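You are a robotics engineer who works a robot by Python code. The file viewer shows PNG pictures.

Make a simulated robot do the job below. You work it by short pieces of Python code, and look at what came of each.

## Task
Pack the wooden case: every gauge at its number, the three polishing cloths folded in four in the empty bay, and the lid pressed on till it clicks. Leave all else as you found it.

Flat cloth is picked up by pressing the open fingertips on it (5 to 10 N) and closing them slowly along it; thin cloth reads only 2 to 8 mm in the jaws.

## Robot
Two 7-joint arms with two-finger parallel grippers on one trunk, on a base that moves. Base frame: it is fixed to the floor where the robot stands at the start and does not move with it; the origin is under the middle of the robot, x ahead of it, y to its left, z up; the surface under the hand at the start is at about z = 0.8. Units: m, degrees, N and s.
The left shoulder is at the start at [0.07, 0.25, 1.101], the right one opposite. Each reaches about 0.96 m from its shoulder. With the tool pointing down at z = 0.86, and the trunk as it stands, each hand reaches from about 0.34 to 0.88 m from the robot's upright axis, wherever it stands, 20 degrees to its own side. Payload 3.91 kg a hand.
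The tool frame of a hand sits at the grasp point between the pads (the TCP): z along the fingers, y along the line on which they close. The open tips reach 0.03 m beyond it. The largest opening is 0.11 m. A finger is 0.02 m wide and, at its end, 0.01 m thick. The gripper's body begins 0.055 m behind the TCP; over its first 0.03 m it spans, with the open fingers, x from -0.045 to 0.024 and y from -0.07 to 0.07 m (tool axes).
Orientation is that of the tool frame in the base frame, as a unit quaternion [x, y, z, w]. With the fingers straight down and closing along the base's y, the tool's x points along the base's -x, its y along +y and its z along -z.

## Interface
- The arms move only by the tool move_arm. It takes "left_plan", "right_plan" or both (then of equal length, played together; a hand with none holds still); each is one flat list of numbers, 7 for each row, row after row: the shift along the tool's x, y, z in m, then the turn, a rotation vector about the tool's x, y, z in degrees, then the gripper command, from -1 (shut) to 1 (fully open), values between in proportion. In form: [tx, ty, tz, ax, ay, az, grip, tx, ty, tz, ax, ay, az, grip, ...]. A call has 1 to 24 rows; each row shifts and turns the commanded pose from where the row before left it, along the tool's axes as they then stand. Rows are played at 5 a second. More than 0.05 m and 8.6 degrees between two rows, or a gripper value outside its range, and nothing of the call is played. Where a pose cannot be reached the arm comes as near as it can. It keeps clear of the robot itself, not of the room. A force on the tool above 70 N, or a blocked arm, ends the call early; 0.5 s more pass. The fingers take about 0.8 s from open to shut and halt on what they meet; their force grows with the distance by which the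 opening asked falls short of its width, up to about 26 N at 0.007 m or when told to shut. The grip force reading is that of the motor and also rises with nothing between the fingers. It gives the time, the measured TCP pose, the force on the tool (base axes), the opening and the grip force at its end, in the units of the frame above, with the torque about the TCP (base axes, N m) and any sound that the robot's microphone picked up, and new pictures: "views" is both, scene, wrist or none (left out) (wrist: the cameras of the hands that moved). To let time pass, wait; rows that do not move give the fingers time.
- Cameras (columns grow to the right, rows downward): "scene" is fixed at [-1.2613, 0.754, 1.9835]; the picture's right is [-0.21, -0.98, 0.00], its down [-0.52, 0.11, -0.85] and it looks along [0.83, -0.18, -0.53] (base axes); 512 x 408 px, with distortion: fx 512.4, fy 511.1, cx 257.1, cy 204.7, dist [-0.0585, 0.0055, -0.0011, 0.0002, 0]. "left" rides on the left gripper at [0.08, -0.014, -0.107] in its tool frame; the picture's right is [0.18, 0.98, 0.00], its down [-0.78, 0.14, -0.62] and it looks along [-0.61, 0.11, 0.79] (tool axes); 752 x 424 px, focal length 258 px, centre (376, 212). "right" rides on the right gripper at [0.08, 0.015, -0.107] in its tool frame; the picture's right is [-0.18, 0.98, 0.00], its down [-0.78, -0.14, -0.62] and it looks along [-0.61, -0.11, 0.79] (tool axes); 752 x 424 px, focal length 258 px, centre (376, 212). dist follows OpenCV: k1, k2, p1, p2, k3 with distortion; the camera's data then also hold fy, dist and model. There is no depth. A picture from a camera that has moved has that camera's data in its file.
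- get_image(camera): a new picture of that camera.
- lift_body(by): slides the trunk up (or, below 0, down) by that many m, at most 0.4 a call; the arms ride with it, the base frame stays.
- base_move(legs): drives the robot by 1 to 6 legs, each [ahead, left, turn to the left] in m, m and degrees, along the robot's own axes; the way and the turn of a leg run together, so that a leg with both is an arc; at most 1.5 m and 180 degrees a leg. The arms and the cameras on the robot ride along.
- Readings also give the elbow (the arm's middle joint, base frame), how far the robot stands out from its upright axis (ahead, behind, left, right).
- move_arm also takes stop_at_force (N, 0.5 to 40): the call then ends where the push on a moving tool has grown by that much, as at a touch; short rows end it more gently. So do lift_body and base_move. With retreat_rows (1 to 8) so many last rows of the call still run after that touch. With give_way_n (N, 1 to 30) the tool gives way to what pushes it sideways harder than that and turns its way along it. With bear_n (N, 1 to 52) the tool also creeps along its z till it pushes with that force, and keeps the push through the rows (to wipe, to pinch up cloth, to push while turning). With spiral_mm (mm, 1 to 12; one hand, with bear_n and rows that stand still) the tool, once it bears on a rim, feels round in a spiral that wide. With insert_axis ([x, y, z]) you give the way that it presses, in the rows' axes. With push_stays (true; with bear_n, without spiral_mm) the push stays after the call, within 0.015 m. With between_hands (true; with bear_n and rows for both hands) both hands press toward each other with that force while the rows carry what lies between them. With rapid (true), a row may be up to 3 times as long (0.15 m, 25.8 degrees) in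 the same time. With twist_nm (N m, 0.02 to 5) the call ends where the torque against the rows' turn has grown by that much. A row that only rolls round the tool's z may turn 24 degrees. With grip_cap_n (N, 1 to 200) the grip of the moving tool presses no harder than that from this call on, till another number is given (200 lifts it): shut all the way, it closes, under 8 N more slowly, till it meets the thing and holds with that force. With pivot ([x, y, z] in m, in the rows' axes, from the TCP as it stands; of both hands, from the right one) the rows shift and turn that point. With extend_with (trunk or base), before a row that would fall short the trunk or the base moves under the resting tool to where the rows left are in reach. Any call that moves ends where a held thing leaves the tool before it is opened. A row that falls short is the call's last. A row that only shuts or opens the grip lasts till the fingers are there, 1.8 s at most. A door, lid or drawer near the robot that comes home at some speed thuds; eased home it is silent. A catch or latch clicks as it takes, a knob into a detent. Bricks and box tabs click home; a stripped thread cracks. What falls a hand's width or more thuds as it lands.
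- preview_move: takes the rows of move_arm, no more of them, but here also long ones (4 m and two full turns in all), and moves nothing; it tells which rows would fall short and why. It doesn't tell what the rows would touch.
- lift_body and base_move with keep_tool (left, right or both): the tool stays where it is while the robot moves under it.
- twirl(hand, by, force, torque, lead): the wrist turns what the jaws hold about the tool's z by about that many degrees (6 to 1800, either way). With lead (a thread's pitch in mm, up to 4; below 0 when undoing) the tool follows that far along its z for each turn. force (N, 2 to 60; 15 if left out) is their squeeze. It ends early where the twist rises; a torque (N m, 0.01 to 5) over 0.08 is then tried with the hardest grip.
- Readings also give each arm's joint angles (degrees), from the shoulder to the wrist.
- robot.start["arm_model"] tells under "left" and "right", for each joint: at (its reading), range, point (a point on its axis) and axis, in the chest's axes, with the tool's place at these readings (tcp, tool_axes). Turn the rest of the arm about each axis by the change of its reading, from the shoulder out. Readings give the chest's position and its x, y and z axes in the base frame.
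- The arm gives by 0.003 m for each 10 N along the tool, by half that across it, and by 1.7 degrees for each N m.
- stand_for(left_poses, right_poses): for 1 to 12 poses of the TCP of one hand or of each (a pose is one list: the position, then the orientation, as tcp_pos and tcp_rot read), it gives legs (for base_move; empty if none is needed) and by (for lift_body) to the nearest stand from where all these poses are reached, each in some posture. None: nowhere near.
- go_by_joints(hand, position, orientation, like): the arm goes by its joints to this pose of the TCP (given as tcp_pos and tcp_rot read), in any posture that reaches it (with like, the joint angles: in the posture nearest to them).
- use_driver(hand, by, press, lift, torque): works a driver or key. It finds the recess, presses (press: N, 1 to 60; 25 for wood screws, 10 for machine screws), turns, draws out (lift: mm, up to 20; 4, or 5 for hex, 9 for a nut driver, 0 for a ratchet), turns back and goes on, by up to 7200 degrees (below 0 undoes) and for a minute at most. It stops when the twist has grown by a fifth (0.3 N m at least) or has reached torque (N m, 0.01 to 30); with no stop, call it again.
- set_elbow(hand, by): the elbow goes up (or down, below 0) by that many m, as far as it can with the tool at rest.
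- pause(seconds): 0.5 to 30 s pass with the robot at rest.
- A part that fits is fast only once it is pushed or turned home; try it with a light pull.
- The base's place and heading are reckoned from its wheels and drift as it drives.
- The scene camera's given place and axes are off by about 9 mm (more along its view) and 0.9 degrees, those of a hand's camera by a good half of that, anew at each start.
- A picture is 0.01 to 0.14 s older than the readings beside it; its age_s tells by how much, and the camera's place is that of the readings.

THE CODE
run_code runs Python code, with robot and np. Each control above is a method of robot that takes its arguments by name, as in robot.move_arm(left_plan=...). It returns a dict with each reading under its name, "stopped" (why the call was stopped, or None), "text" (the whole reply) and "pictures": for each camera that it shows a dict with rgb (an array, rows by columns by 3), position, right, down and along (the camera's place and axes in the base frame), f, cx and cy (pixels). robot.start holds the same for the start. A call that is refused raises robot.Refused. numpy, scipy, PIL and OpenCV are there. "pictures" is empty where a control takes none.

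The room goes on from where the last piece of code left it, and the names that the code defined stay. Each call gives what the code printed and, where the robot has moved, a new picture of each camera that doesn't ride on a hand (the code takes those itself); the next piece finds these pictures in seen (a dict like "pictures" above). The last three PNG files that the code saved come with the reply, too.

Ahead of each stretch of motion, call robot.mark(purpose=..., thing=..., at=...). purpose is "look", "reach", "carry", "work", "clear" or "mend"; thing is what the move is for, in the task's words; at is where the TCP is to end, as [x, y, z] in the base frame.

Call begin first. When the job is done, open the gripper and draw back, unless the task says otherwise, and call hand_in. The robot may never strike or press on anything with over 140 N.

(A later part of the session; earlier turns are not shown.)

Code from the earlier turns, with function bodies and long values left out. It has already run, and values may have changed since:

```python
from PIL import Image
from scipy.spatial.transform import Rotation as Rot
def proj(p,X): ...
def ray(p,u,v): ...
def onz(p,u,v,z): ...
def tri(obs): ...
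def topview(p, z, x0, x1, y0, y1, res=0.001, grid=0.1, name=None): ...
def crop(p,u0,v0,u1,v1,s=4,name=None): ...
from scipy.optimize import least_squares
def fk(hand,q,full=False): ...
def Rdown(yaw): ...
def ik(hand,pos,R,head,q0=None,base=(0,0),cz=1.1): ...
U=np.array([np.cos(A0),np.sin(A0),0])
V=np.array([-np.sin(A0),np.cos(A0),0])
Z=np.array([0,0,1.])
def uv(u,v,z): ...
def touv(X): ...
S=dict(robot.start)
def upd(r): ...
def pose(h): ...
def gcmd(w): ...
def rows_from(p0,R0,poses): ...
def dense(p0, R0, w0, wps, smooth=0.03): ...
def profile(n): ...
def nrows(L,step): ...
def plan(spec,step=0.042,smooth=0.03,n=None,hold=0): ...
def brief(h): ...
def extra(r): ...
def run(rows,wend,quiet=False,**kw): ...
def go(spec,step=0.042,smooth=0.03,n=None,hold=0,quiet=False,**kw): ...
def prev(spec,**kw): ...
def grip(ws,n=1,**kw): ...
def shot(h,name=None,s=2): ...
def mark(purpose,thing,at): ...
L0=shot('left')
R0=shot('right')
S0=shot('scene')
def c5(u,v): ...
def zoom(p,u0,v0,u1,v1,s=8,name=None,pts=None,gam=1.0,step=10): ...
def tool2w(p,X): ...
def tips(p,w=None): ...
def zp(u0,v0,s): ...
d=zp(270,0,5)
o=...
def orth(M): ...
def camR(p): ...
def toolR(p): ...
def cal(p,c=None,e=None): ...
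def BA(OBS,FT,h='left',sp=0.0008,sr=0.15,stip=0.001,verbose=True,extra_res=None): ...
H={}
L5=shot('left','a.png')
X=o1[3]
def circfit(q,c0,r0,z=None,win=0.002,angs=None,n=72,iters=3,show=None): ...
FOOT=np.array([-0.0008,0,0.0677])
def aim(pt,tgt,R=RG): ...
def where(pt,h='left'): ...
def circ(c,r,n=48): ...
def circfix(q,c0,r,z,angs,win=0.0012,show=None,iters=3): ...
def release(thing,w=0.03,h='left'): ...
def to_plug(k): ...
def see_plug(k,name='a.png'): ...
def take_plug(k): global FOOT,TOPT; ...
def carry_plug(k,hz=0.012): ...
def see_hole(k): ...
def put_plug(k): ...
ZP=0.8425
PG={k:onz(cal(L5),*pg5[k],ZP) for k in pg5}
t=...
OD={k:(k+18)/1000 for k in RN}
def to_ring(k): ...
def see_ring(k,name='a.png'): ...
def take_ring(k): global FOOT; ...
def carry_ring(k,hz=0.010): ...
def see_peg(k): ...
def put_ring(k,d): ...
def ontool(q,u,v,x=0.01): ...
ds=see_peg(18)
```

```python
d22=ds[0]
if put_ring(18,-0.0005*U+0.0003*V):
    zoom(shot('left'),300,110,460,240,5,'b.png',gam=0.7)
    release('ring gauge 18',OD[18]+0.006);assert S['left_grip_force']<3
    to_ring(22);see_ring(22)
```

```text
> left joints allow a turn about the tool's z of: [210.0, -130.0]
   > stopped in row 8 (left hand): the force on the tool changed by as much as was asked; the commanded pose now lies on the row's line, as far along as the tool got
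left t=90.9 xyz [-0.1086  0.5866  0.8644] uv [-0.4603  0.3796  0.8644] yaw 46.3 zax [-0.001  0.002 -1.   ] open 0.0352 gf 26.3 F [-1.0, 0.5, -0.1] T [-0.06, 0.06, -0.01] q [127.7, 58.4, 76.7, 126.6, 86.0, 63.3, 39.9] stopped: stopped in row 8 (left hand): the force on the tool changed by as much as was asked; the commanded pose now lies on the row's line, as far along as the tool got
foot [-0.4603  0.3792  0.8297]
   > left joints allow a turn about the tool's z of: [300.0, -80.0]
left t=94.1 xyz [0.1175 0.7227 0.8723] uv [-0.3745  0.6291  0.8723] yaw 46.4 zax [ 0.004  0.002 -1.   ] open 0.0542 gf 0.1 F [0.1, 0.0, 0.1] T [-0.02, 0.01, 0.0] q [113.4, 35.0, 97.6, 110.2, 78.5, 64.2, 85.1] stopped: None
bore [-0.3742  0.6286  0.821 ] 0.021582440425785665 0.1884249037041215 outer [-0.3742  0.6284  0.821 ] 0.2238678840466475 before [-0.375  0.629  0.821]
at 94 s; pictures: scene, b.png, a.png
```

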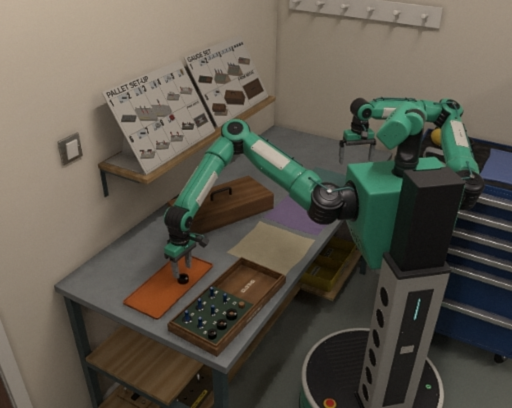

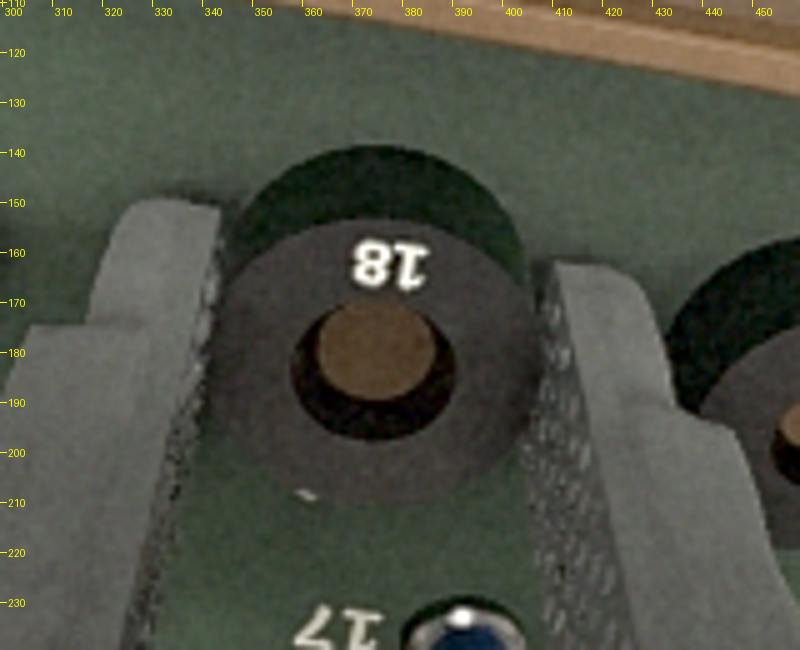

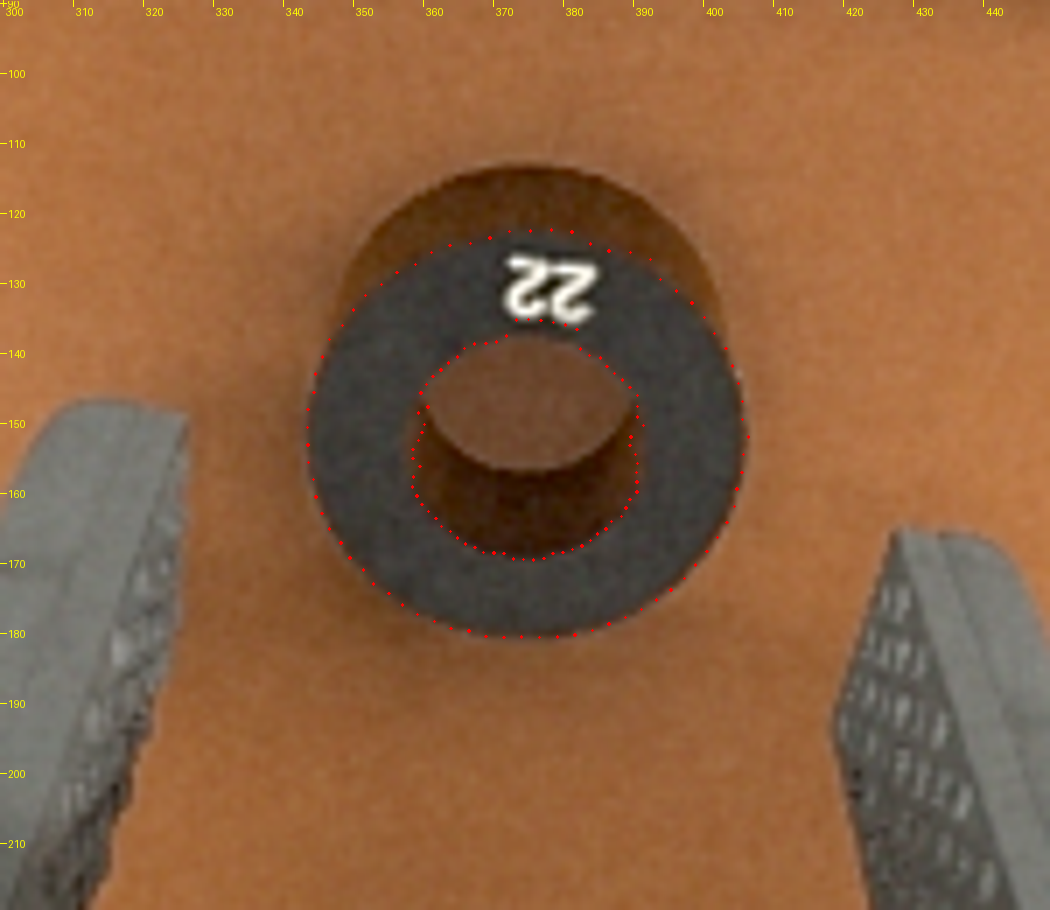

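```python
take_ring(22)
assert abs(S['left_opening']-OD[22])<0.003 and abs(FOOT[0])<0.002
PG[22]=PG[22]+d22*0.7
carry_ring(22);L11=shot('left','a.png')
ok=put_ring(22,0*U)
L12=shot('left','b.png')
```

```text
> left_mean force: [0.53, 0.02, 0.61]
   > right_mean force: [0.04, 0.01, 0.06]
   > left joints allow a turn about the tool's z of: [300.0, -90.0]
left t=96.0 xyz [0.1165 0.7219 0.8382] uv [-0.3748  0.6279  0.8382] yaw 46.3 zax [ 0.002  0.001 -1.   ] open 0.0392 gf 26.7 F [0.9, 0.0, 0.6] T [-0.01, 0.02, -0.02] q [111.6, 37.1, 102.4, 109.6, 81.3, 60.9, 83.8] stopped: None
bore [-0.0003 -0.0001  0.0352] 0.15594509476894985 outer [-0.0002 -0.0001  0.0352] 0.22134601397264841 hover [-0.0005 -0.0005  0.0352]
   > left joints allow a turn about the tool's z of: [210.0, -130.0]
left t=98.6 xyz [-0.0691  0.5485  0.8882] uv [-0.4055  0.3758  0.8882] yaw 46.3 zax [-0.003  0.001 -1.   ] open 0.0392 gf 25.7 F [0.1, 0.1, -1.0] T [-0.02, 0.03, 0.0] q [126.2, 50.8, 76.9, 135.7, 85.6, 63.1, 38.3] stopped: None
   > left joints allow a turn about the tool's z of: [210.0, -130.0]
   > stopped in row 8 (left hand): the force on the tool changed by as much as was asked; the commanded pose now lies on the row's line, as far along as the tool got
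left t=100.7 xyz [-0.0693  0.5481  0.8649] uv [-0.4054  0.3753  0.8649] yaw 46.3 zax [-0.003  0.003 -1.   ] open 0.0392 gf 25.4 F [0.0, 0.3, -0.3] T [-0.03, -0.03, 0.0] q [126.9, 52.8, 80.3, 135.3, 89.3, 60.4, 36.4] stopped: stopped in row 8 (left hand): the force on the tool changed by as much as was asked; the commanded pose now lies on the row's line, as far along as the tool got
foot [-0.4055  0.3756  0.8297]
at 101 s; pictures: scene, a.png, b.png
```

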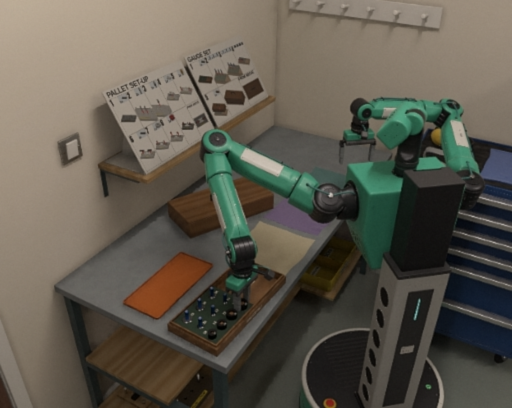

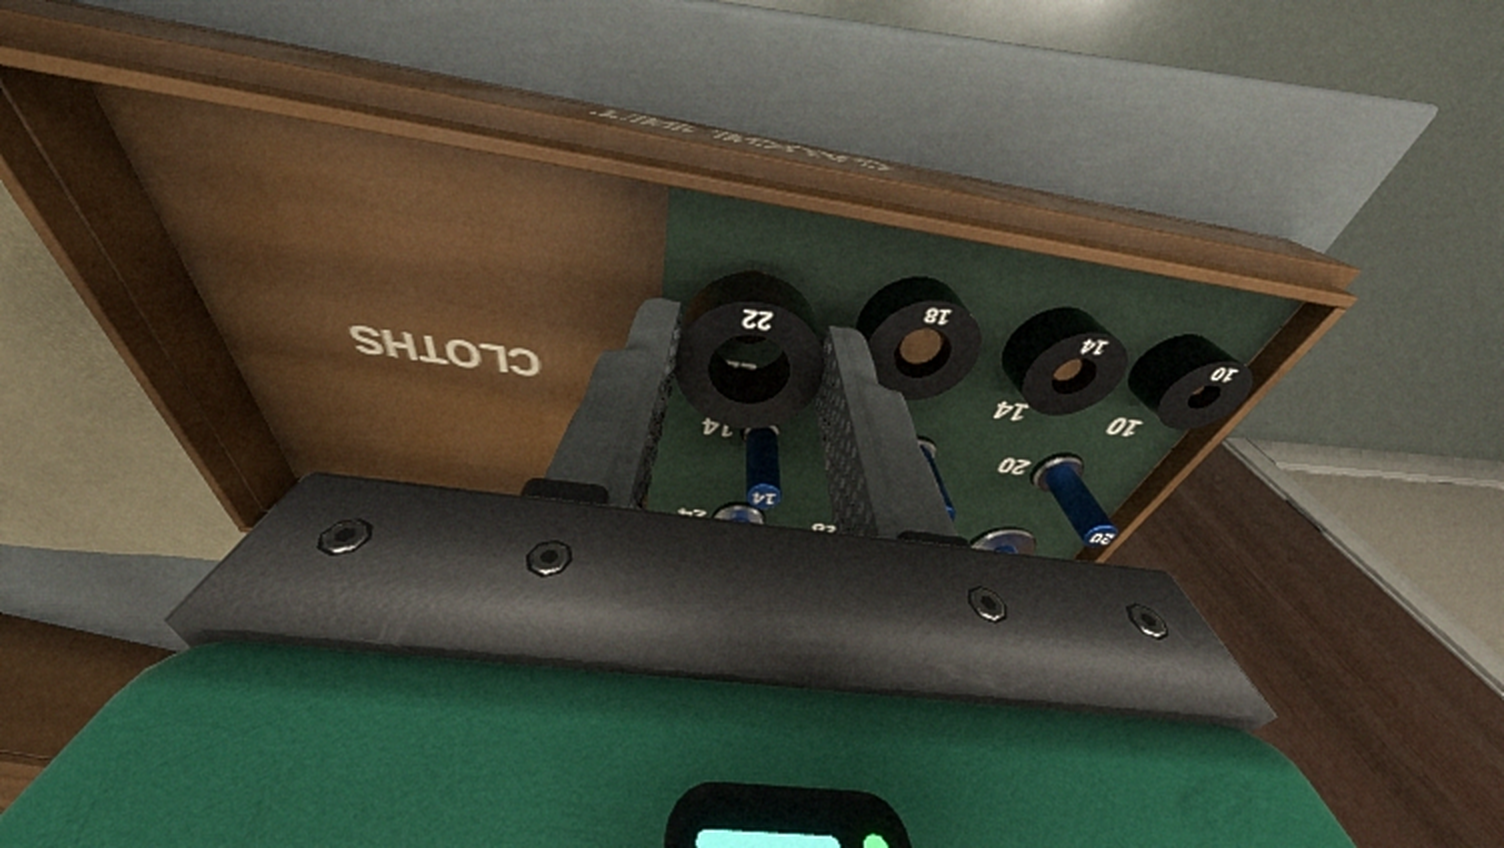

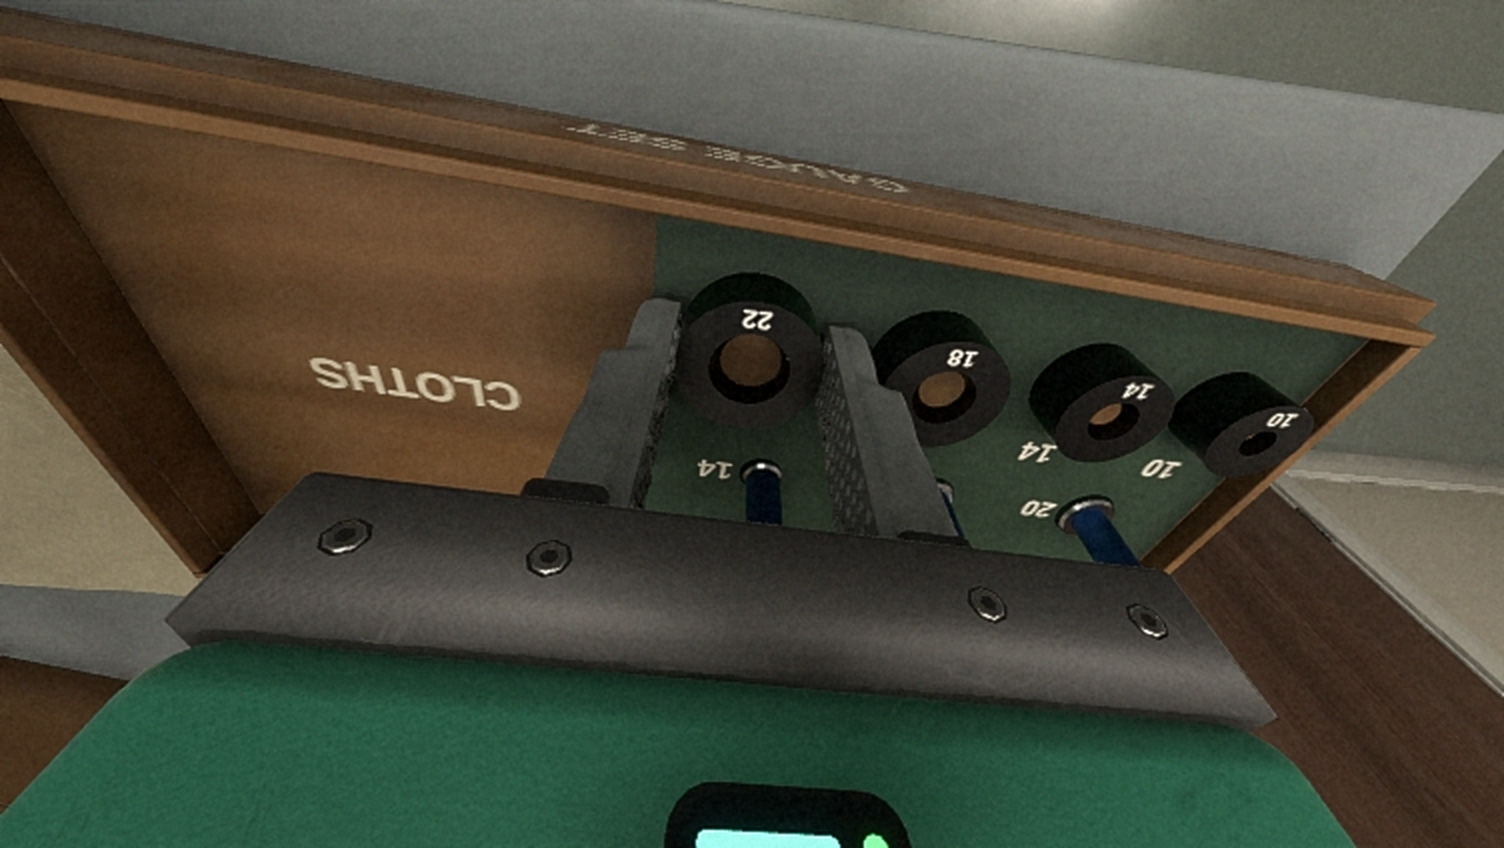

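```python
qN=np.array([95,30,-92,110,95,-85,90.])
def ik2(hand,pos,R,head,q0,**k):
    best=None
    for j7 in(-120,0,120):
        q=np.array(q0,float);q[6]=j7;r=ik(hand,pos,R,head,q,**k)
        if best is None or r[1]<best[1]-0.1: best=r
    return best
T=[('left','yel',uv(-0.135,0.457,0.83),-40),('right','yel',uv(0.06,0.457,0.83),140),('left','pur',uv(0.14,0.457,0.83),-40),('right','pur',uv(0.335,0.457,0.83),140),
('left','grn',uv(0.42,0.45,0.83),-40),('right','grn',uv(0.61,0.45,0.83),140),('left','bay',uv(-0.35,0.42,0.98),50),('left','bay',uv(-0.22,0.42,0.84),50),('left','lid',uv(0.06,0.75,0.92),-66),('left','lidon',uv(-0.385,0.425,0.95),-40)]
for head in [0,15,30,45]:
    print(head)
    for h,n,p,y in T:
        q,e=ik2(h,p,Rdown(y),head,qN);print(' ',h,n,y,q.round(0),round(e,1))
print(S['trunk travel left (down, up)'],S['chest position'],S['stands out'],S['robot x, y, heading'])
```

```text
0
  left yel -40 [ 137.  141. -131.  144.   66. -115.  -29.] 32.4
  right yel 140 [ 73. -23. -90.  81.  74. -92. -36.] 21.1
  left pur -40 [ 80.  64. -94. 133.  78. -83.  30.] 0.0
  right pur 140 [ 86.  -1. -98.  78.  88. -82. -60.] 0.0
  left grn -40 [ 85.  25. -96.  89.  86. -82.  25.] 0.0
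  right grn 140 [ 86.   6. -97.  46.  92. -82. -99.] 0.0
  left bay 50 [ 100.  147.  -75.  136.  100. -115.   39.] 72.0
  left bay 50 [ -40.  147.  -70.  144.  -85.  -28. -119.] 41.4
  left lid -66 [ 95.  78. -95.  96.  91. -90. -47.] 0.0
  left lidon -40 [ 101.  147.  -81.  129.   93. -115.  -58.] 90.7
15
  left yel -40 [  83.   93. -102.  144.   75.  -79.   -3.] 2.9
  right yel 140 [ 85. -11. -97.  88.  85. -84. -25.] 0.0
  left pur -40 [ 80.  43. -92. 122.  79. -86.  25.] 0.0
  right pur 140 [ 86.  19. -97.  93.  86. -82. -50.] 0.0
  left grn -40 [ 86.   3. -97.  73.  89. -82.  15.] 0.0
  right grn 140 [ 87.  32. -97.  69.  91. -81. -88.] 0.0
  left bay 50 [  97.  138.  -77.  141.  100. -105.   39.] 0.0
  left bay 50 [ 142.  134. -138.  144.   69. -115.   56.] 31.6
  left lid -66 [ 95.  53. -97.  84.  94. -88. -50.] 0.0
  left lidon -40 [ 93. 142. -83. 137.  95. -98. -60.] 0.0
30
  left yel -40 [ 82.  69. -97. 136.  78. -82.  -2.] 0.0
  right yel 140 [ 84.   5. -96. 100.  83. -85. -15.] 0.0
  left pur -40 [ 82.  24. -93. 110.  81. -86.  17.] 0.0
  right pur 140 [ 86.  39. -97. 107.  84. -82. -42.] 0.0
  left grn -40 [ 86. -18. -98.  54.  91. -82.   3.] 0.0
  right grn 140 [ 87.  57. -98.  85.  90. -80. -82.] 0.0
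  left bay 50 [  98.  110.  -82.  138.  100. -102.   49.] 0.0
  left bay 50 [  85.   87. -101.  143.   77.  -81.   77.] 0.0
  left lid -66 [ 94.  28. -96.  68.  95. -87. -56.] 0.0
  left lidon -40 [ 94. 115. -85. 135.  95. -97. -49.] 0.0
45
  left yel -40 [ 82.  48. -95. 125.  80. -84.  -7.] 0.0
  right yel 140 [ 83.  23. -95. 112.  81. -86.  -5.] 0.0
  left pur -40 [ 83.   6. -95.  98.  83. -85.   7.] 0.0
  right pur 140 [ 85.  61. -98. 119.  82. -81. -37.] 0.0
  left grn -40 [ 79. -23. -90.  62.  79. -81.  -0.] 73.7
  right grn 140 [ 88.  81. -99.  96.  88. -79. -80.] 0.0
  left bay 50 [101.  84. -89. 131.  99. -98.  53.] 0.0
  left bay 50 [ 85.  63. -98. 134.  80. -83.  76.] 0.0
  left lid -66 [ 93.   2. -95.  45.  95. -88. -68.] 0.0
  left lidon -40 [ 97.  88. -90. 129.  95. -95. -44.] 0.0
[-0.535, 0.405] [0.0029, 0.0017, 1.0996] [0.51, 0.29, 0.65, 0.42] [0.0017, -0.0027, 0.0]
at 101 s; pictures: none, as the robot has not moved
```

```python
a=zp(110,225,7);ZT=0.800
pts=[(H[32],a(541,658)),(H[28],a(631,575)),(H[24],a(717,495)),(H[20],a(636,706)),(H[17],a(724,622)),(H[14],a(808,540)),(PG[22],a(921,549)),(PG[18],a(851,620)),(PG[14],a(783,693))]
tfl=onz(cal(L11),*e(1437,107),ZT);tbl=onz(cal(L0),*e(1305,398),ZT);print('table',touv(tfl),touv(tbl))
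yc={'fl':onz(cal(L0),*e(207,86),ZT),'fr':onz(cal(L0),*e(88,329),ZT),'bl':onz(cal(L0),*e(558,376),ZT)};pfl=onz(cal(L0),*e(84,354),ZT)
print({k:touv(v) for k,v in yc.items()},touv(pfl))
pts+=[(tfl,e(453,741)),(tbl,e(111,574)),(yc['bl'],a(820,190)),(yc['fr'],e(630,480)),(pfl,e(634,471))]
def scal(p,c):
    q=dict(p);R=camR(p)@Rot.from_rotvec(c[3:]).as_matrix()
    q.update(position=p['position']+camR(p)@c[:3],right=R[:,0],down=R[:,1],along=R[:,2]);return q
s=least_squares(lambda c:np.r_[np.concatenate([(proj(scal(S0,c),Xw)[0]-px)/0.5 for Xw,px in pts]),c[:3]/[0.006,0.006,0.012],c[3:]/0.012],np.zeros(6),x_scale=0.01)
SC=s.x;print(SC[:3],np.degrees(SC[3:]),(s.fun[:-6]*0.5).round(1))
SS=scal(S0,SC)
bot=onz(R0,*e(625,162),0.12);o,d=ray(R0,*e(360,465));t=((bot-o)[:2]@d[:2])/(d[:2]@d[:2]);print('cabinet',touv(bot),touv(o+t*d))
print('ear',[(touv(x),er) for x,er in [tri([(SS,*e(880,273)),(R0,*e(148,705))])]])
zoom(S0,380,90,512,240,7,'a.png')
zoom(S0,80,90,300,250,6,'b.png')
```

```text
Traceback (most recent call last):
  File "code44", line 4, in <module>
    tfl=onz(cal(L11),*e(1437,107),ZT);tbl=onz(cal(L0),*e(1305,398),ZT);print('table',touv(tfl),touv(tbl))
                      ~^^^^^^^^^^
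TypeError: 'numpy.float64' object is not callable
at 101 s; pictures: none, as the robot has not moved
```

```python
E2=zp(0,0,2)
tfl=onz(cal(L11),*E2(1437,107),ZT);tbl=onz(cal(L0),*E2(1305,398),ZT);print('table',touv(tfl),touv(tbl))
yc={'fl':onz(cal(L0),*E2(207,86),ZT),'fr':onz(cal(L0),*E2(88,329),ZT),'bl':onz(cal(L0),*E2(558,376),ZT)};pfl=onz(cal(L0),*E2(84,354),ZT)
print({k:touv(v) for k,v in yc.items()},touv(pfl))
pts+=[(tfl,E2(453,741)),(tbl,E2(111,574)),(yc['bl'],a(820,190)),(yc['fr'],E2(630,480)),(pfl,E2(634,471))]
def scal(p,c):
    q=dict(p);R=camR(p)@Rot.from_rotvec(c[3:]).as_matrix()
    q.update(position=p['position']+camR(p)@c[:3],right=R[:,0],down=R[:,1],along=R[:,2]);return q
s=least_squares(lambda c:np.r_[np.concatenate([(proj(scal(S0,c),Xw)[0]-px)/0.5 for Xw,px in pts]),c[:3]/[0.006,0.006,0.012],c[3:]/0.012],np.zeros(6),x_scale=0.01)
SC=s.x;print(SC[:3],np.degrees(SC[3:]),(s.fun[:-6]*0.5).round(1))
SS=scal(S0,SC)
bot=onz(R0,*E2(625,162),0.12);o,d=ray(R0,*E2(360,465));t=((bot-o)[:2]@d[:2])/(d[:2]@d[:2]);print('cabinet',touv(bot),touv(o+t*d))
print('ear',[(touv(x),er) for x,er in [tri([(SS,*E2(880,273)),(R0,*E2(148,705))])]])
zoom(S0,380,90,512,240,7,'a.png')
zoom(S0,80,90,300,250,6,'b.png')
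```

```text
table [-0.6139  0.3016  0.8   ] [-0.6162  0.9947  0.8   ]
{'fl': array([-0.1652,  0.3386,  0.8   ]), 'fr': array([0.0822, 0.334 , 0.8   ]), 'bl': array([-0.1592,  0.5886,  0.8   ])} [0.1121 0.3375 0.8   ]
[ 0.0102 -0.0014  0.0147] [-0.5431 -0.4358 -1.2632] [ 0.1  0.8 -0.1  0.7 -0.   0.6 -0.1  1.  -0.   0.4  0.1  0.4  0.1  0.3  0.3  0.3  0.2 -0.1  0.5 -3.2 -0.6 -1.  -0.9  0.2  0.  -0.4  0.3 -0.1]
cabinet [0.5401 0.1331 0.12  ] [0.5427 0.141  0.9566]
ear [(array([0.8105, 0.0549, 1.0151]), [np.float64(0.0015896654168040256), np.float64(0.0015896654168041228)])]
at 101 s; pictures: a.png, b.png
```

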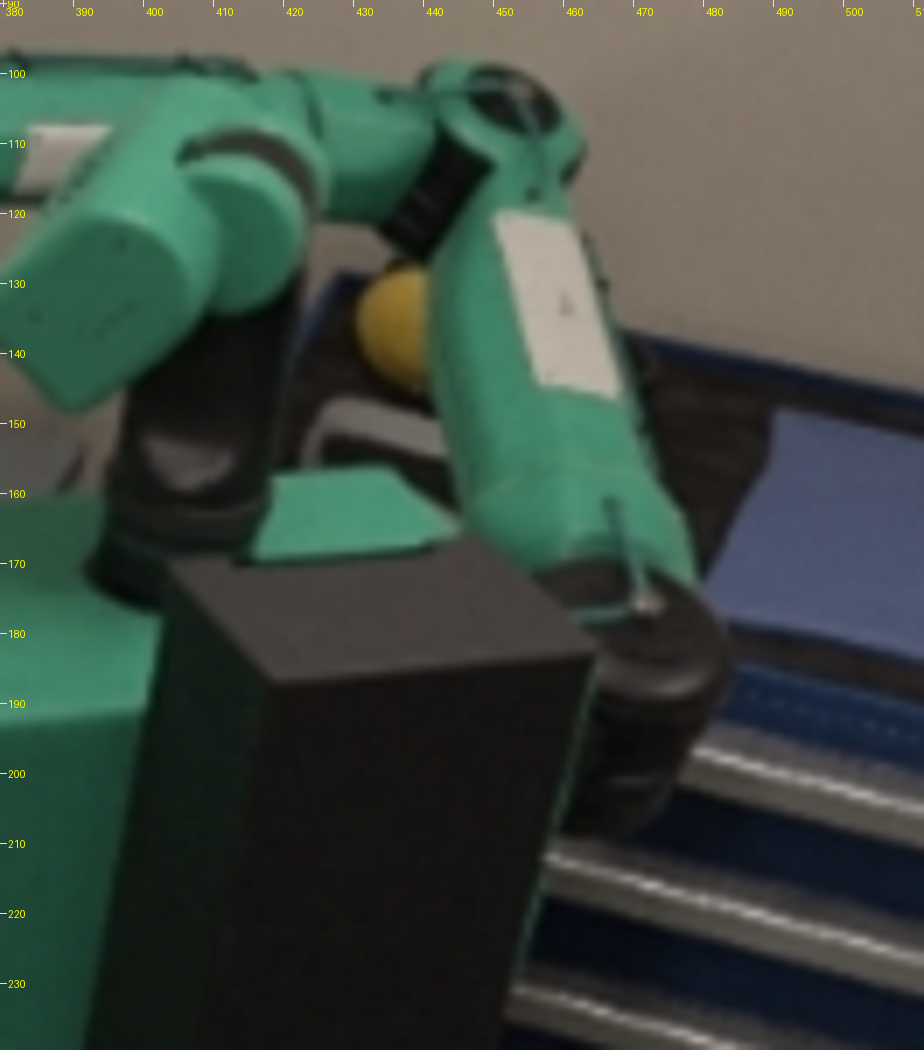

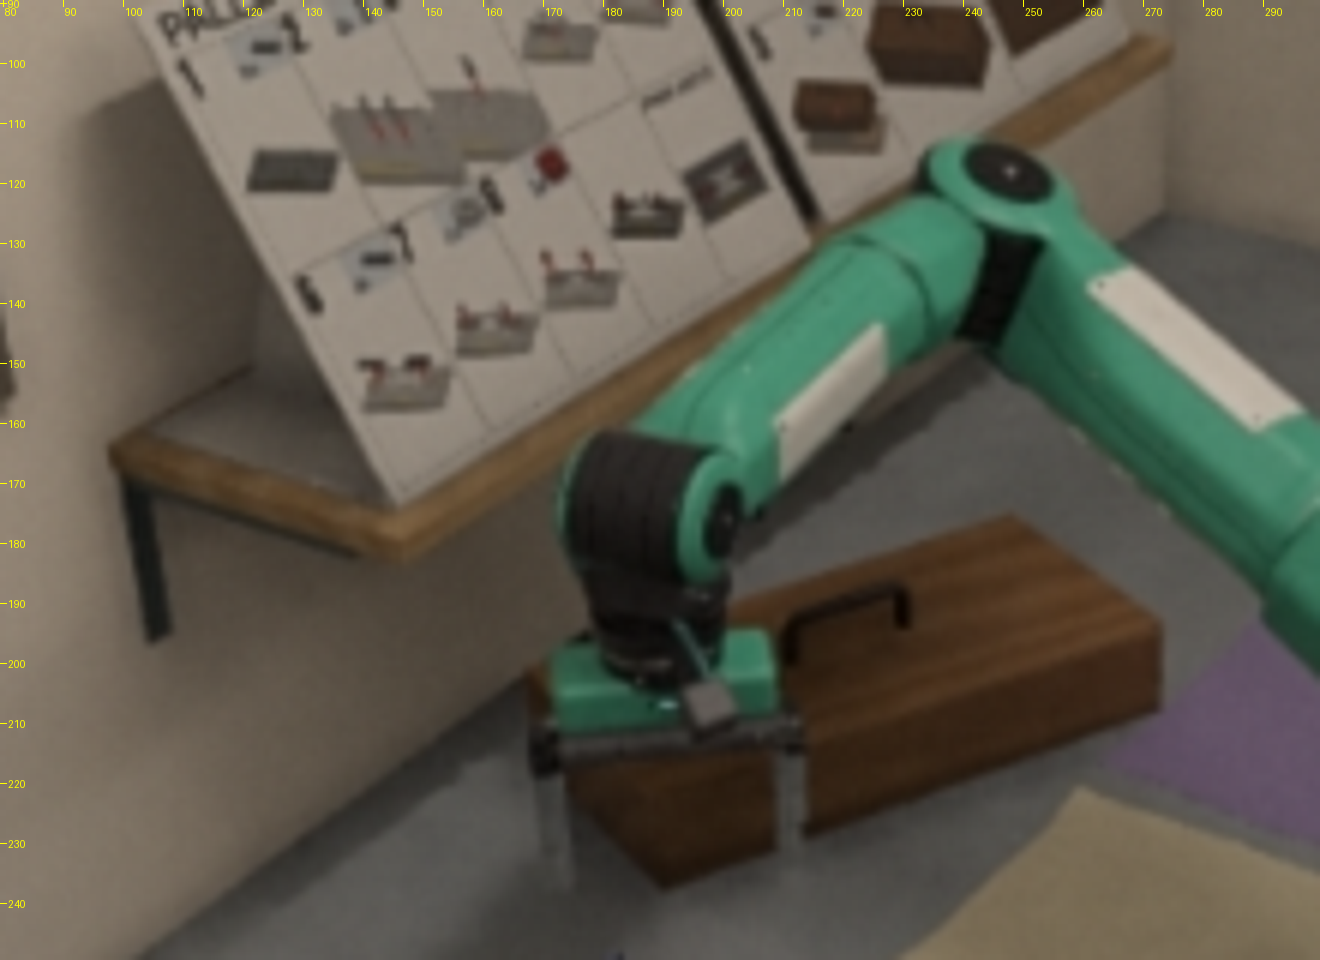

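```python
def onplane(p,u,v,n,c):
    o,d=ray(p,u,v);return o+d*(c-o@n)/(d@n)
b=zp(80,90,6)
sb=onplane(SS,*b(110,445),V,1.0);print('shelf back',touv(sb));print('front',touv(onz(SS,*b(400,520),sb[2])),touv(onz(SS,*b(1172,42),sb[2])))
lb1=onz(SS,*b(665,888),ZT);lb2=onz(SS,*b(1160,710),ZT);print('lid bottom',touv(lb1),touv(lb2),np.linalg.norm(lb1-lb2))
o,d=ray(SS,*b(1162,625));t=((lb2-o)[:2]@d[:2])/(d[:2]@d[:2]);lt=o+t*d;print('lid top',touv(lt),touv(onz(SS,*b(1010,513),lt[2])),touv(onz(SS,*b(527,672),lt[2])))
print('handle feet',touv(onz(SS,*b(790,662),lt[2])),touv(onz(SS,*b(903,625),lt[2])))
print('from right cam',touv(onz(R0,*E2(1172,256),ZT)),touv(onz(R0,*E2(1197,418),ZT)))
# case rim
for nm,ob in {'inner FL':[(cal(L11),*E2(1307,302)),(cal(L5),*E2(329,27))],'inner BR':[(cal(L0),*E2(462,279)),(cal(L11),*E2(254,527))],'lip FL outer':[(cal(L11),*E2(1353,298)),(cal(L5),*E2(313,8))]}.items():
    x,er=tri(ob);print(nm,touv(x),er)
def w2(hand,q,head=0,cz=1.1,base=(0,0)):
    p,R,pts=fk(hand,q,True);Rc=Rot.from_euler('z',head,degrees=True).as_matrix();o=np.array([*base,cz])
    return Rc@p+o,Rc@R,[Rc@x+o for x in pts]
print(w2('left',S['left_joint angles'])[0],pose('left')[0])
```

```text
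shelf back [-0.3273  1.      1.1381]
front [-0.3114  0.798   1.1381] [0.5694 0.7731 1.1381]
lid bottom [-0.1514  0.7551  0.8   ] [0.199  0.5778 0.8   ] 0.39265771625344836
lid top [0.1986 0.5785 0.8704] [0.283  0.7489 0.8704] [-0.0731  0.9195  0.8704]
handle feet [0.0274 0.7738 0.8704] [0.1075 0.7332 0.8704]
from right cam [0.202  0.5821 0.8   ] [0.2839 0.7454 0.8   ]
inner FL [-0.5853  0.354   0.8335] [np.float64(0.0017353809883850074), np.float64(0.0017353809883851336)]
inner BR [-0.2027  0.4977  0.8394] [np.float64(0.0007489199544202025), np.float64(0.0007489199544202847)]
lip FL outer [-0.591   0.3512  0.8378] [np.float64(0.0005177762925733262), np.float64(0.0005177762925733236)]
[-0.0744  0.5455  0.8667] [-0.0693  0.5481  0.8649]
at 101 s; pictures: none, as the robot has not moved
```

```python
def Rtilt(yaw,lean_dir,deg):
    # hand's body leans toward lean_dir
    ax=np.cross(Z,lean_dir);return Rot.from_rotvec(ax/np.linalg.norm(ax)*np.radians(deg)).as_matrix()@Rdown(yaw)
T2=[(h,n,p,Rdown(y)) for h,n,p,y in T]+[('left','lidt',uv(0.067,0.745,0.92),Rtilt(-66,-V,25)),('left','strip',uv(-0.03,0.42,0.83),Rdown(50))]
for head,du,cz in [(28,0,1.18),(28,0.04,1.18),(32,0.06,1.18)]:
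    print(head,du,cz)
    for h,n,p,R in T2:
        q,er=ik2(h,p,R,head,qN,base=tuple((du*U)[:2]),cz=cz);print(' ',h,n,q.round(0),round(er,1),'elbow',touv(w2(h,q,head,cz,(du*U)[:2])[2][3]).round(2))
```

```text
28 0 1.18
  left yel [ 70.  69. -98. 132.  66. -75.  -1.] 0.0 elbow [-0.49  0.43  1.12]
  right yel [ 73.   3. -97.  95.  73. -84. -19.] 0.0 elbow [0.4  0.32 1.06]
  left pur [ 68.  26. -90. 108.  69. -87.  14.] 0.0 elbow [-0.22  0.53  1.05]
  right pur [ 77.  35. -98. 101.  77. -78. -44.] 0.0 elbow [0.58 0.19 1.1 ]
  left grn [ 77. -17. -99.  52.  84. -78.   2.] 0.0 elbow [0.06 0.44 1.1 ]
  right grn [  81.   51. -100.   79.   87.  -72.  -83.] 0.0 elbow [0.63 0.1  1.13]
  left bay [ 91. 115. -93. 140.  88. -89.  47.] 0.0 elbow [-0.61  0.15  1.18]
  left bay [  75.   86. -108.  139.   63.  -70.   80.] 0.0 elbow [-0.56  0.35  1.16]
  left lid [ 88.  31. -97.  70.  91. -81. -55.] 0.0 elbow [-0.25  0.55  1.17]
  left lidon [ 89. 118. -97. 136.  84. -84. -50.] 0.0 elbow [-0.61  0.13  1.18]
  left lidt [ 81.  36. -91.  87.  59. -78. -38.] 0.0 elbow [-0.28  0.54  1.13]
  left strip [ 67.  51. -95. 131.  64. -83. 105.] 0.0 elbow [-0.39  0.49  1.07]
28 0.04 1.18
  left yel [  72.   76. -102.  133.   66.  -72.   -7.] 0.0 elbow [-0.48  0.4   1.14]
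  right yel [ 73.  -2. -97.  91.  73. -84. -16.] 0.0 elbow [0.41 0.33 1.06]
  left pur [ 67.  32. -90. 113.  68. -87.  14.] 0.0 elbow [-0.22  0.53  1.05]
  right pur [ 76.  31. -97. 102.  76. -79. -39.] 0.0 elbow [0.6  0.21 1.1 ]
  left grn [ 77. -10. -97.  64.  81. -80.   7.] 0.0 elbow [0.06 0.48 1.09]
  right grn [  81.   51. -100.   85.   85.  -72.  -77.] 0.0 elbow [0.67 0.1  1.13]
  left bay [ 90. 120. -93. 137.  88. -89.  38.] 0.0 elbow [-0.56  0.12  1.18]
  left bay [  78.   93. -111.  139.   64.  -68.   72.] 0.0 elbow [-0.54  0.3   1.18]
  left lid [ 88.  36. -98.  74.  91. -81. -57.] 0.0 elbow [-0.24  0.55  1.17]
  left lidon [ 88. 122. -97. 132.  85. -83. -58.] 0.0 elbow [-0.56  0.1   1.18]
  left lidt [ 81.  41. -90.  91.  59. -77. -39.] 0.0 elbow [-0.28  0.54  1.13]
  left strip [ 67.  58. -97. 134.  63. -80. 101.] 0.0 elbow [-0.39  0.47  1.09]
32 0.06 1.18
  left yel [  72.   74. -101.  131.   67.  -73.  -10.] 0.0 elbow [-0.48  0.38  1.14]
  right yel [ 73.  -1. -96.  93.  72. -85. -13.] 0.0 elbow [0.41 0.36 1.06]
  left pur [ 68.  30. -90. 112.  68. -87.  11.] 0.0 elbow [-0.23  0.51  1.05]
  right pur [ 76.  35. -97. 106.  75. -79. -35.] 0.0 elbow [0.62 0.23 1.09]
  left grn [ 76. -12. -98.  64.  80. -80.   6.] 0.0 elbow [0.06 0.47 1.09]
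  right grn [  80.   56. -100.   91.   84.  -72.  -72.] 0.0 elbow [0.7  0.11 1.14]
  left bay [ 91. 115. -93. 134.  88. -89.  37.] 0.0 elbow [-0.56  0.11  1.18]
  left bay [  78.   90. -109.  136.   66.  -69.   69.] 0.0 elbow [-0.53  0.28  1.17]
  left lid [ 88.  32. -97.  71.  91. -81. -59.] 0.0 elbow [-0.23  0.53  1.17]
  left lidon [ 89. 117. -97. 129.  86. -84. -60.] 0.0 elbow [-0.55  0.1   1.18]
  left lidt [ 81.  38. -90.  89.  59. -76. -42.] 0.0 elbow [-0.27  0.52  1.13]
  left strip [ 68.  56. -97. 133.  64. -80.  98.] 0.0 elbow [-0.39  0.45  1.09]
at 101 s; pictures: none, as the robot has not moved
```

```python
release('ring gauge 22',OD[22]+0.006);assert S['left_grip_force']<3
p,_=pose('left');mark('clear','ring gauge 22',p+[0,0,0.08])
r=upd(robot.lift_body(by=0.08));extra(r);brief('left');brief('right')
L13=shot('left')
mark('reach','polishing cloths',uv(-0.135,0.46,0.83))
r=upd(robot.base_move(legs=[[0.0235,-0.0325,28]],keep_tool='left'));extra(r);brief('left');brief('right')
print(S['robot x, y, heading'],S['chest position'],touv(S['left_elbow']),touv(S['right_elbow']))
L14=shot('left','a.png');R1=shot('right','b.png')
```

```text
left t=102.8 xyz [-0.0684  0.5484  0.944 ] uv [-0.4049  0.3761  0.944 ] yaw 46.4 zax [-0.003  0.001 -1.   ] open 0.0462 gf 0.1 F [0.3, 0.3, 0.2] T [-0.04, 0.05, -0.01] q [126.8, 52.7, 80.5, 135.3, 89.2, 60.2, 36.6] stopped: None
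right t=102.8 xyz [0.4209 0.0139 1.158 ] uv [0.3135 0.2812 1.158 ] yaw 0.5 zax [-0.006 -0.004 -1.   ] open 0.11 gf 0.1 F [0.4, 0.0, -0.1] T [0.0, 0.04, -0.01] q [108.3, 18.0, -82.0, 111.3, 111.4, -96.1, 95.2] stopped: None
left t=107.4 xyz [-0.0709  0.5491  0.944 ] uv [-0.4073  0.3751  0.944 ] yaw 46.7 zax [-0.002 -0.001 -1.   ] open 0.0462 gf 0.1 F [0.0, 0.4, 0.0] T [-0.05, 0.0, -0.01] q [122.8, 15.5, 109.2, 136.5, 85.7, 48.5, 53.6] stopped: None
right t=107.4 xyz [0.3945 0.1868 1.1587] uv [0.1821 0.3967 1.1587] yaw 28.7 zax [-0.001 -0.004 -1.   ] open 0.11 gf 0.0 F [-0.1, 0.0, 0.2] T [0.01, -0.02, 0.0] q [108.5, 17.8, -81.9, 111.3, 111.6, -96.1, 95.4] stopped: None
[0.0325, -0.0301, 28.2] [0.0335, -0.0216, 1.1788] [-0.1622  0.5046  1.38  ] [0.53   0.2738 1.305 ]
at 107 s; pictures: scene, a.png, b.png
```

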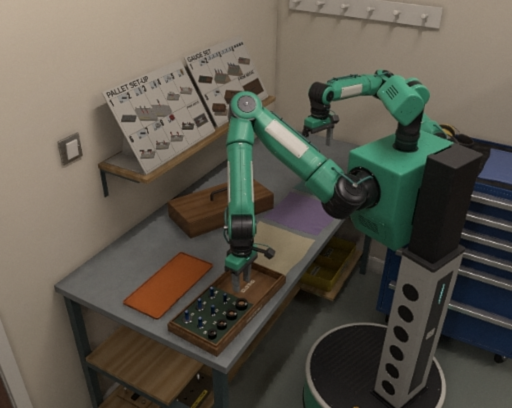

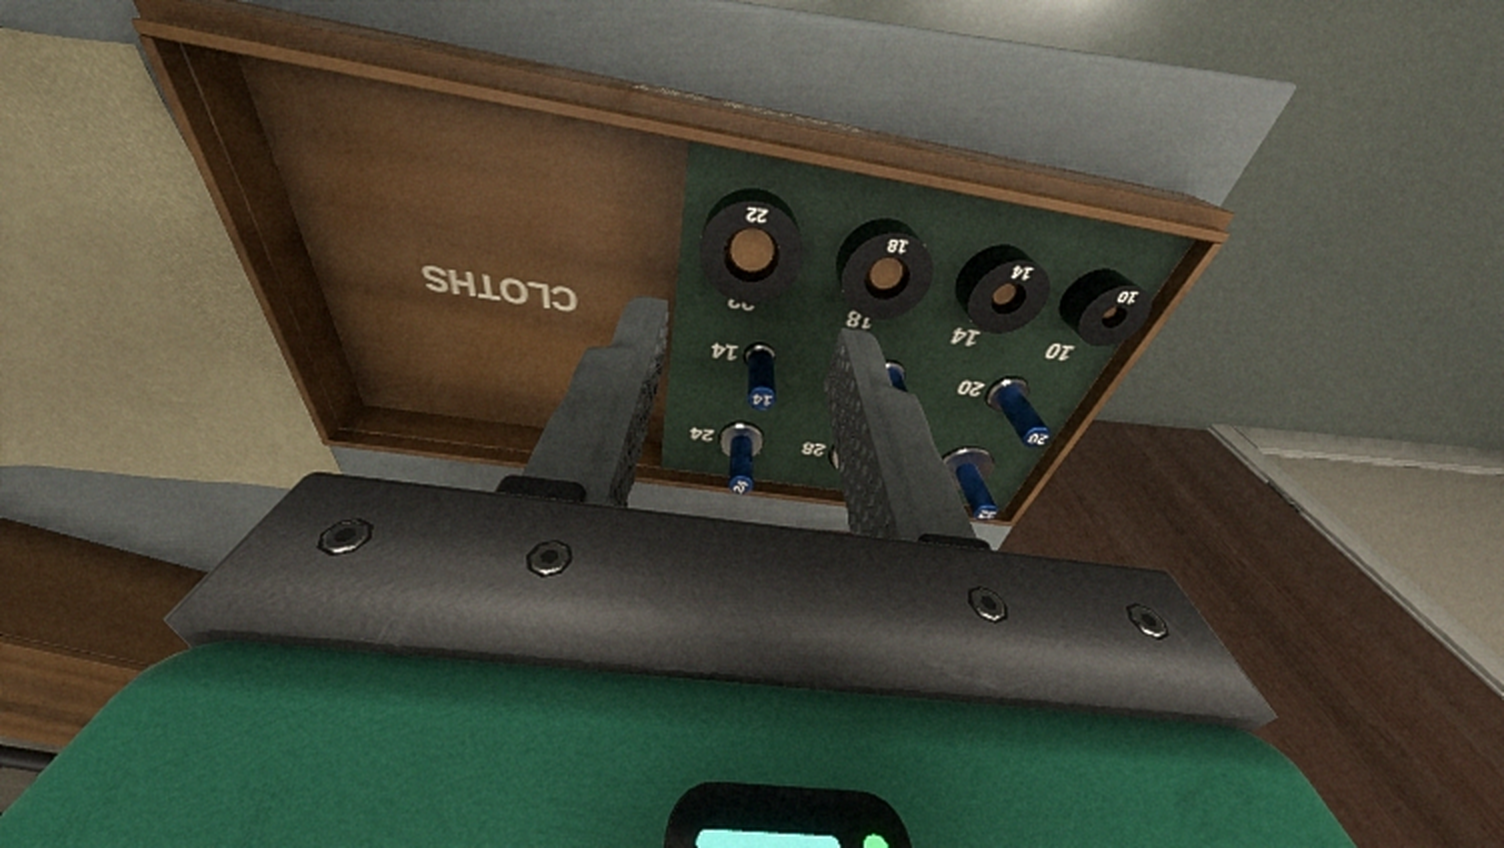

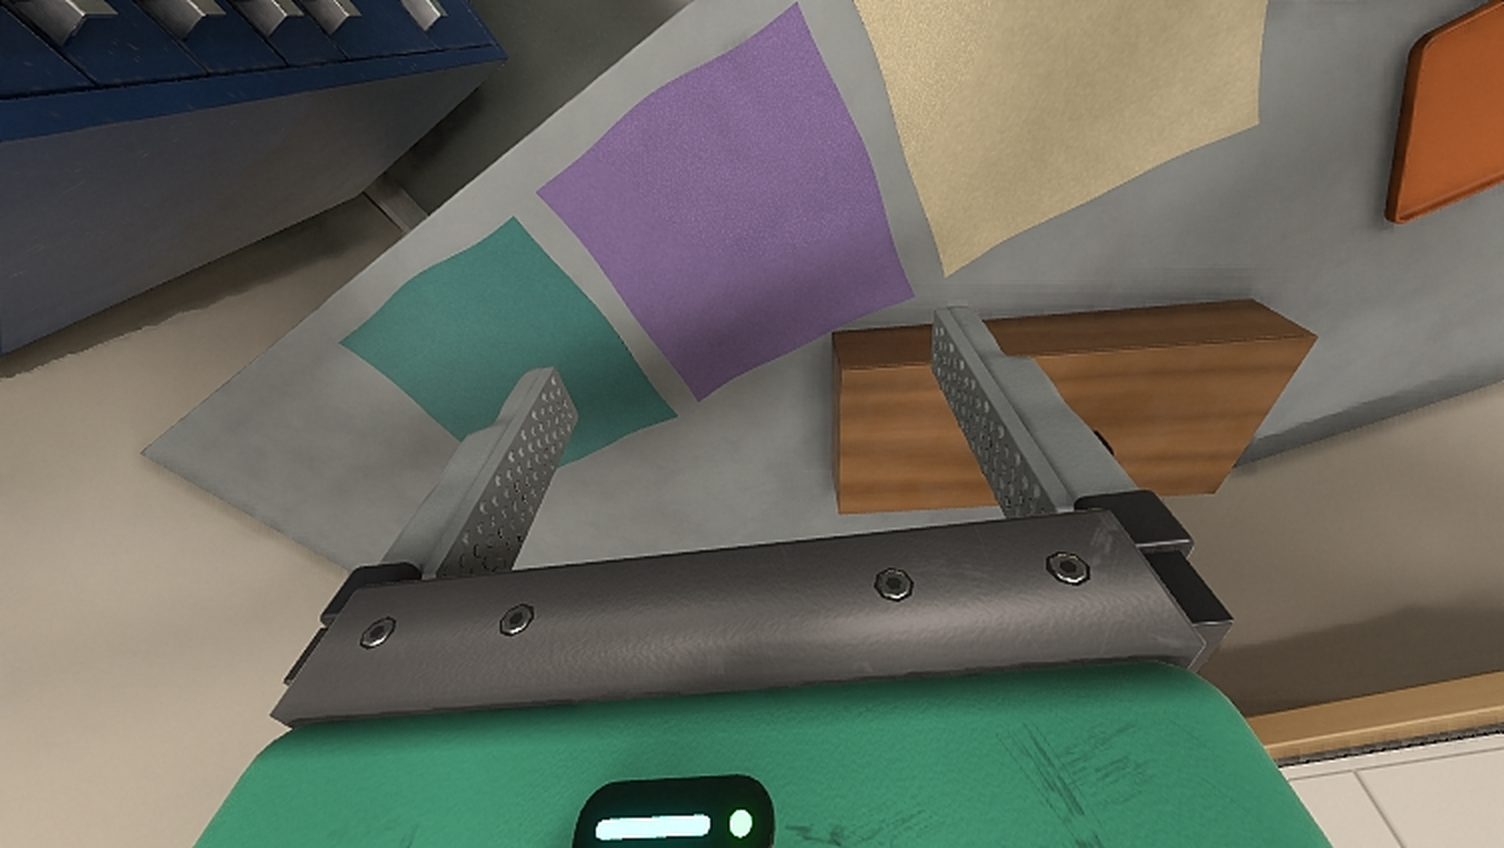

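```python
im=Image.new('RGB',(1440,720));im.paste(zoom(R1,245,170,305,230,12),(0,0));im.paste(zoom(R1,450,140,510,200,12),(720,0));im.save('a.png')
def tile(items,name,s=10,w=60,h=50,cols=3,gam=0.75):
    rows=int(np.ceil(len(items)/cols));im=Image.new('RGB',(cols*w*s,rows*h*s));f=[]
    for i,(p,u,v) in enumerate(items):
        H_,W_=p['rgb'].shape[:2];u0=int(np.clip(u-w//2,0,W_-w));v0=int(np.clip(v-h//2,0,H_-h));ox,oy=(i%cols)*w*s,(i//cols)*h*s
        im.paste(zoom(p,u0,v0,u0+w,v0+h,s,gam=gam),(ox,oy));f.append(lambda x,y,u0=u0,v0=v0,ox=ox,oy=oy:(u0+(x-ox)/s-.5,v0+(y-oy)/s-.5))
    im.save(name);return f
TF=tile([(L14,75,20),(L14,605,115),(L14,168,215),(L14,503,255),(L5,163,15),(L5,422,72)],'b.png',s=9,w=56,h=56)
# drift of the base frame from the peg tops
for p in(L13,L14):
    q=cal(p);print(p['id'],[touv(circfit(q,onz(q,*proj(q,PG[k])[0],ZP),k/2000-0.0027,win=0.003)[0]-PG[k])[:2]*1000 for k in(22,18)])
q=cal(L14);print(touv(onz(q,*E2(752,250),ZP)-PG[22]),touv(onz(q,*E2(1296,86),ZT)-tfl),touv(onz(q,*E2(433,278),0.8065)),touv(X['S']))
```

```text
45 [array([0.2944, 0.0661]), array([-0.5761,  0.3859])]
46 [array([-2.1675, -2.2445]), array([-2.5988, -2.3049])]
[-0.0021 -0.0025  0.    ] [-0.0024 -0.0026  0.    ] [-0.2596  0.4164  0.8065] [-0.2595  0.4179  0.8057]
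at 107 s; pictures: a.png, b.png
```

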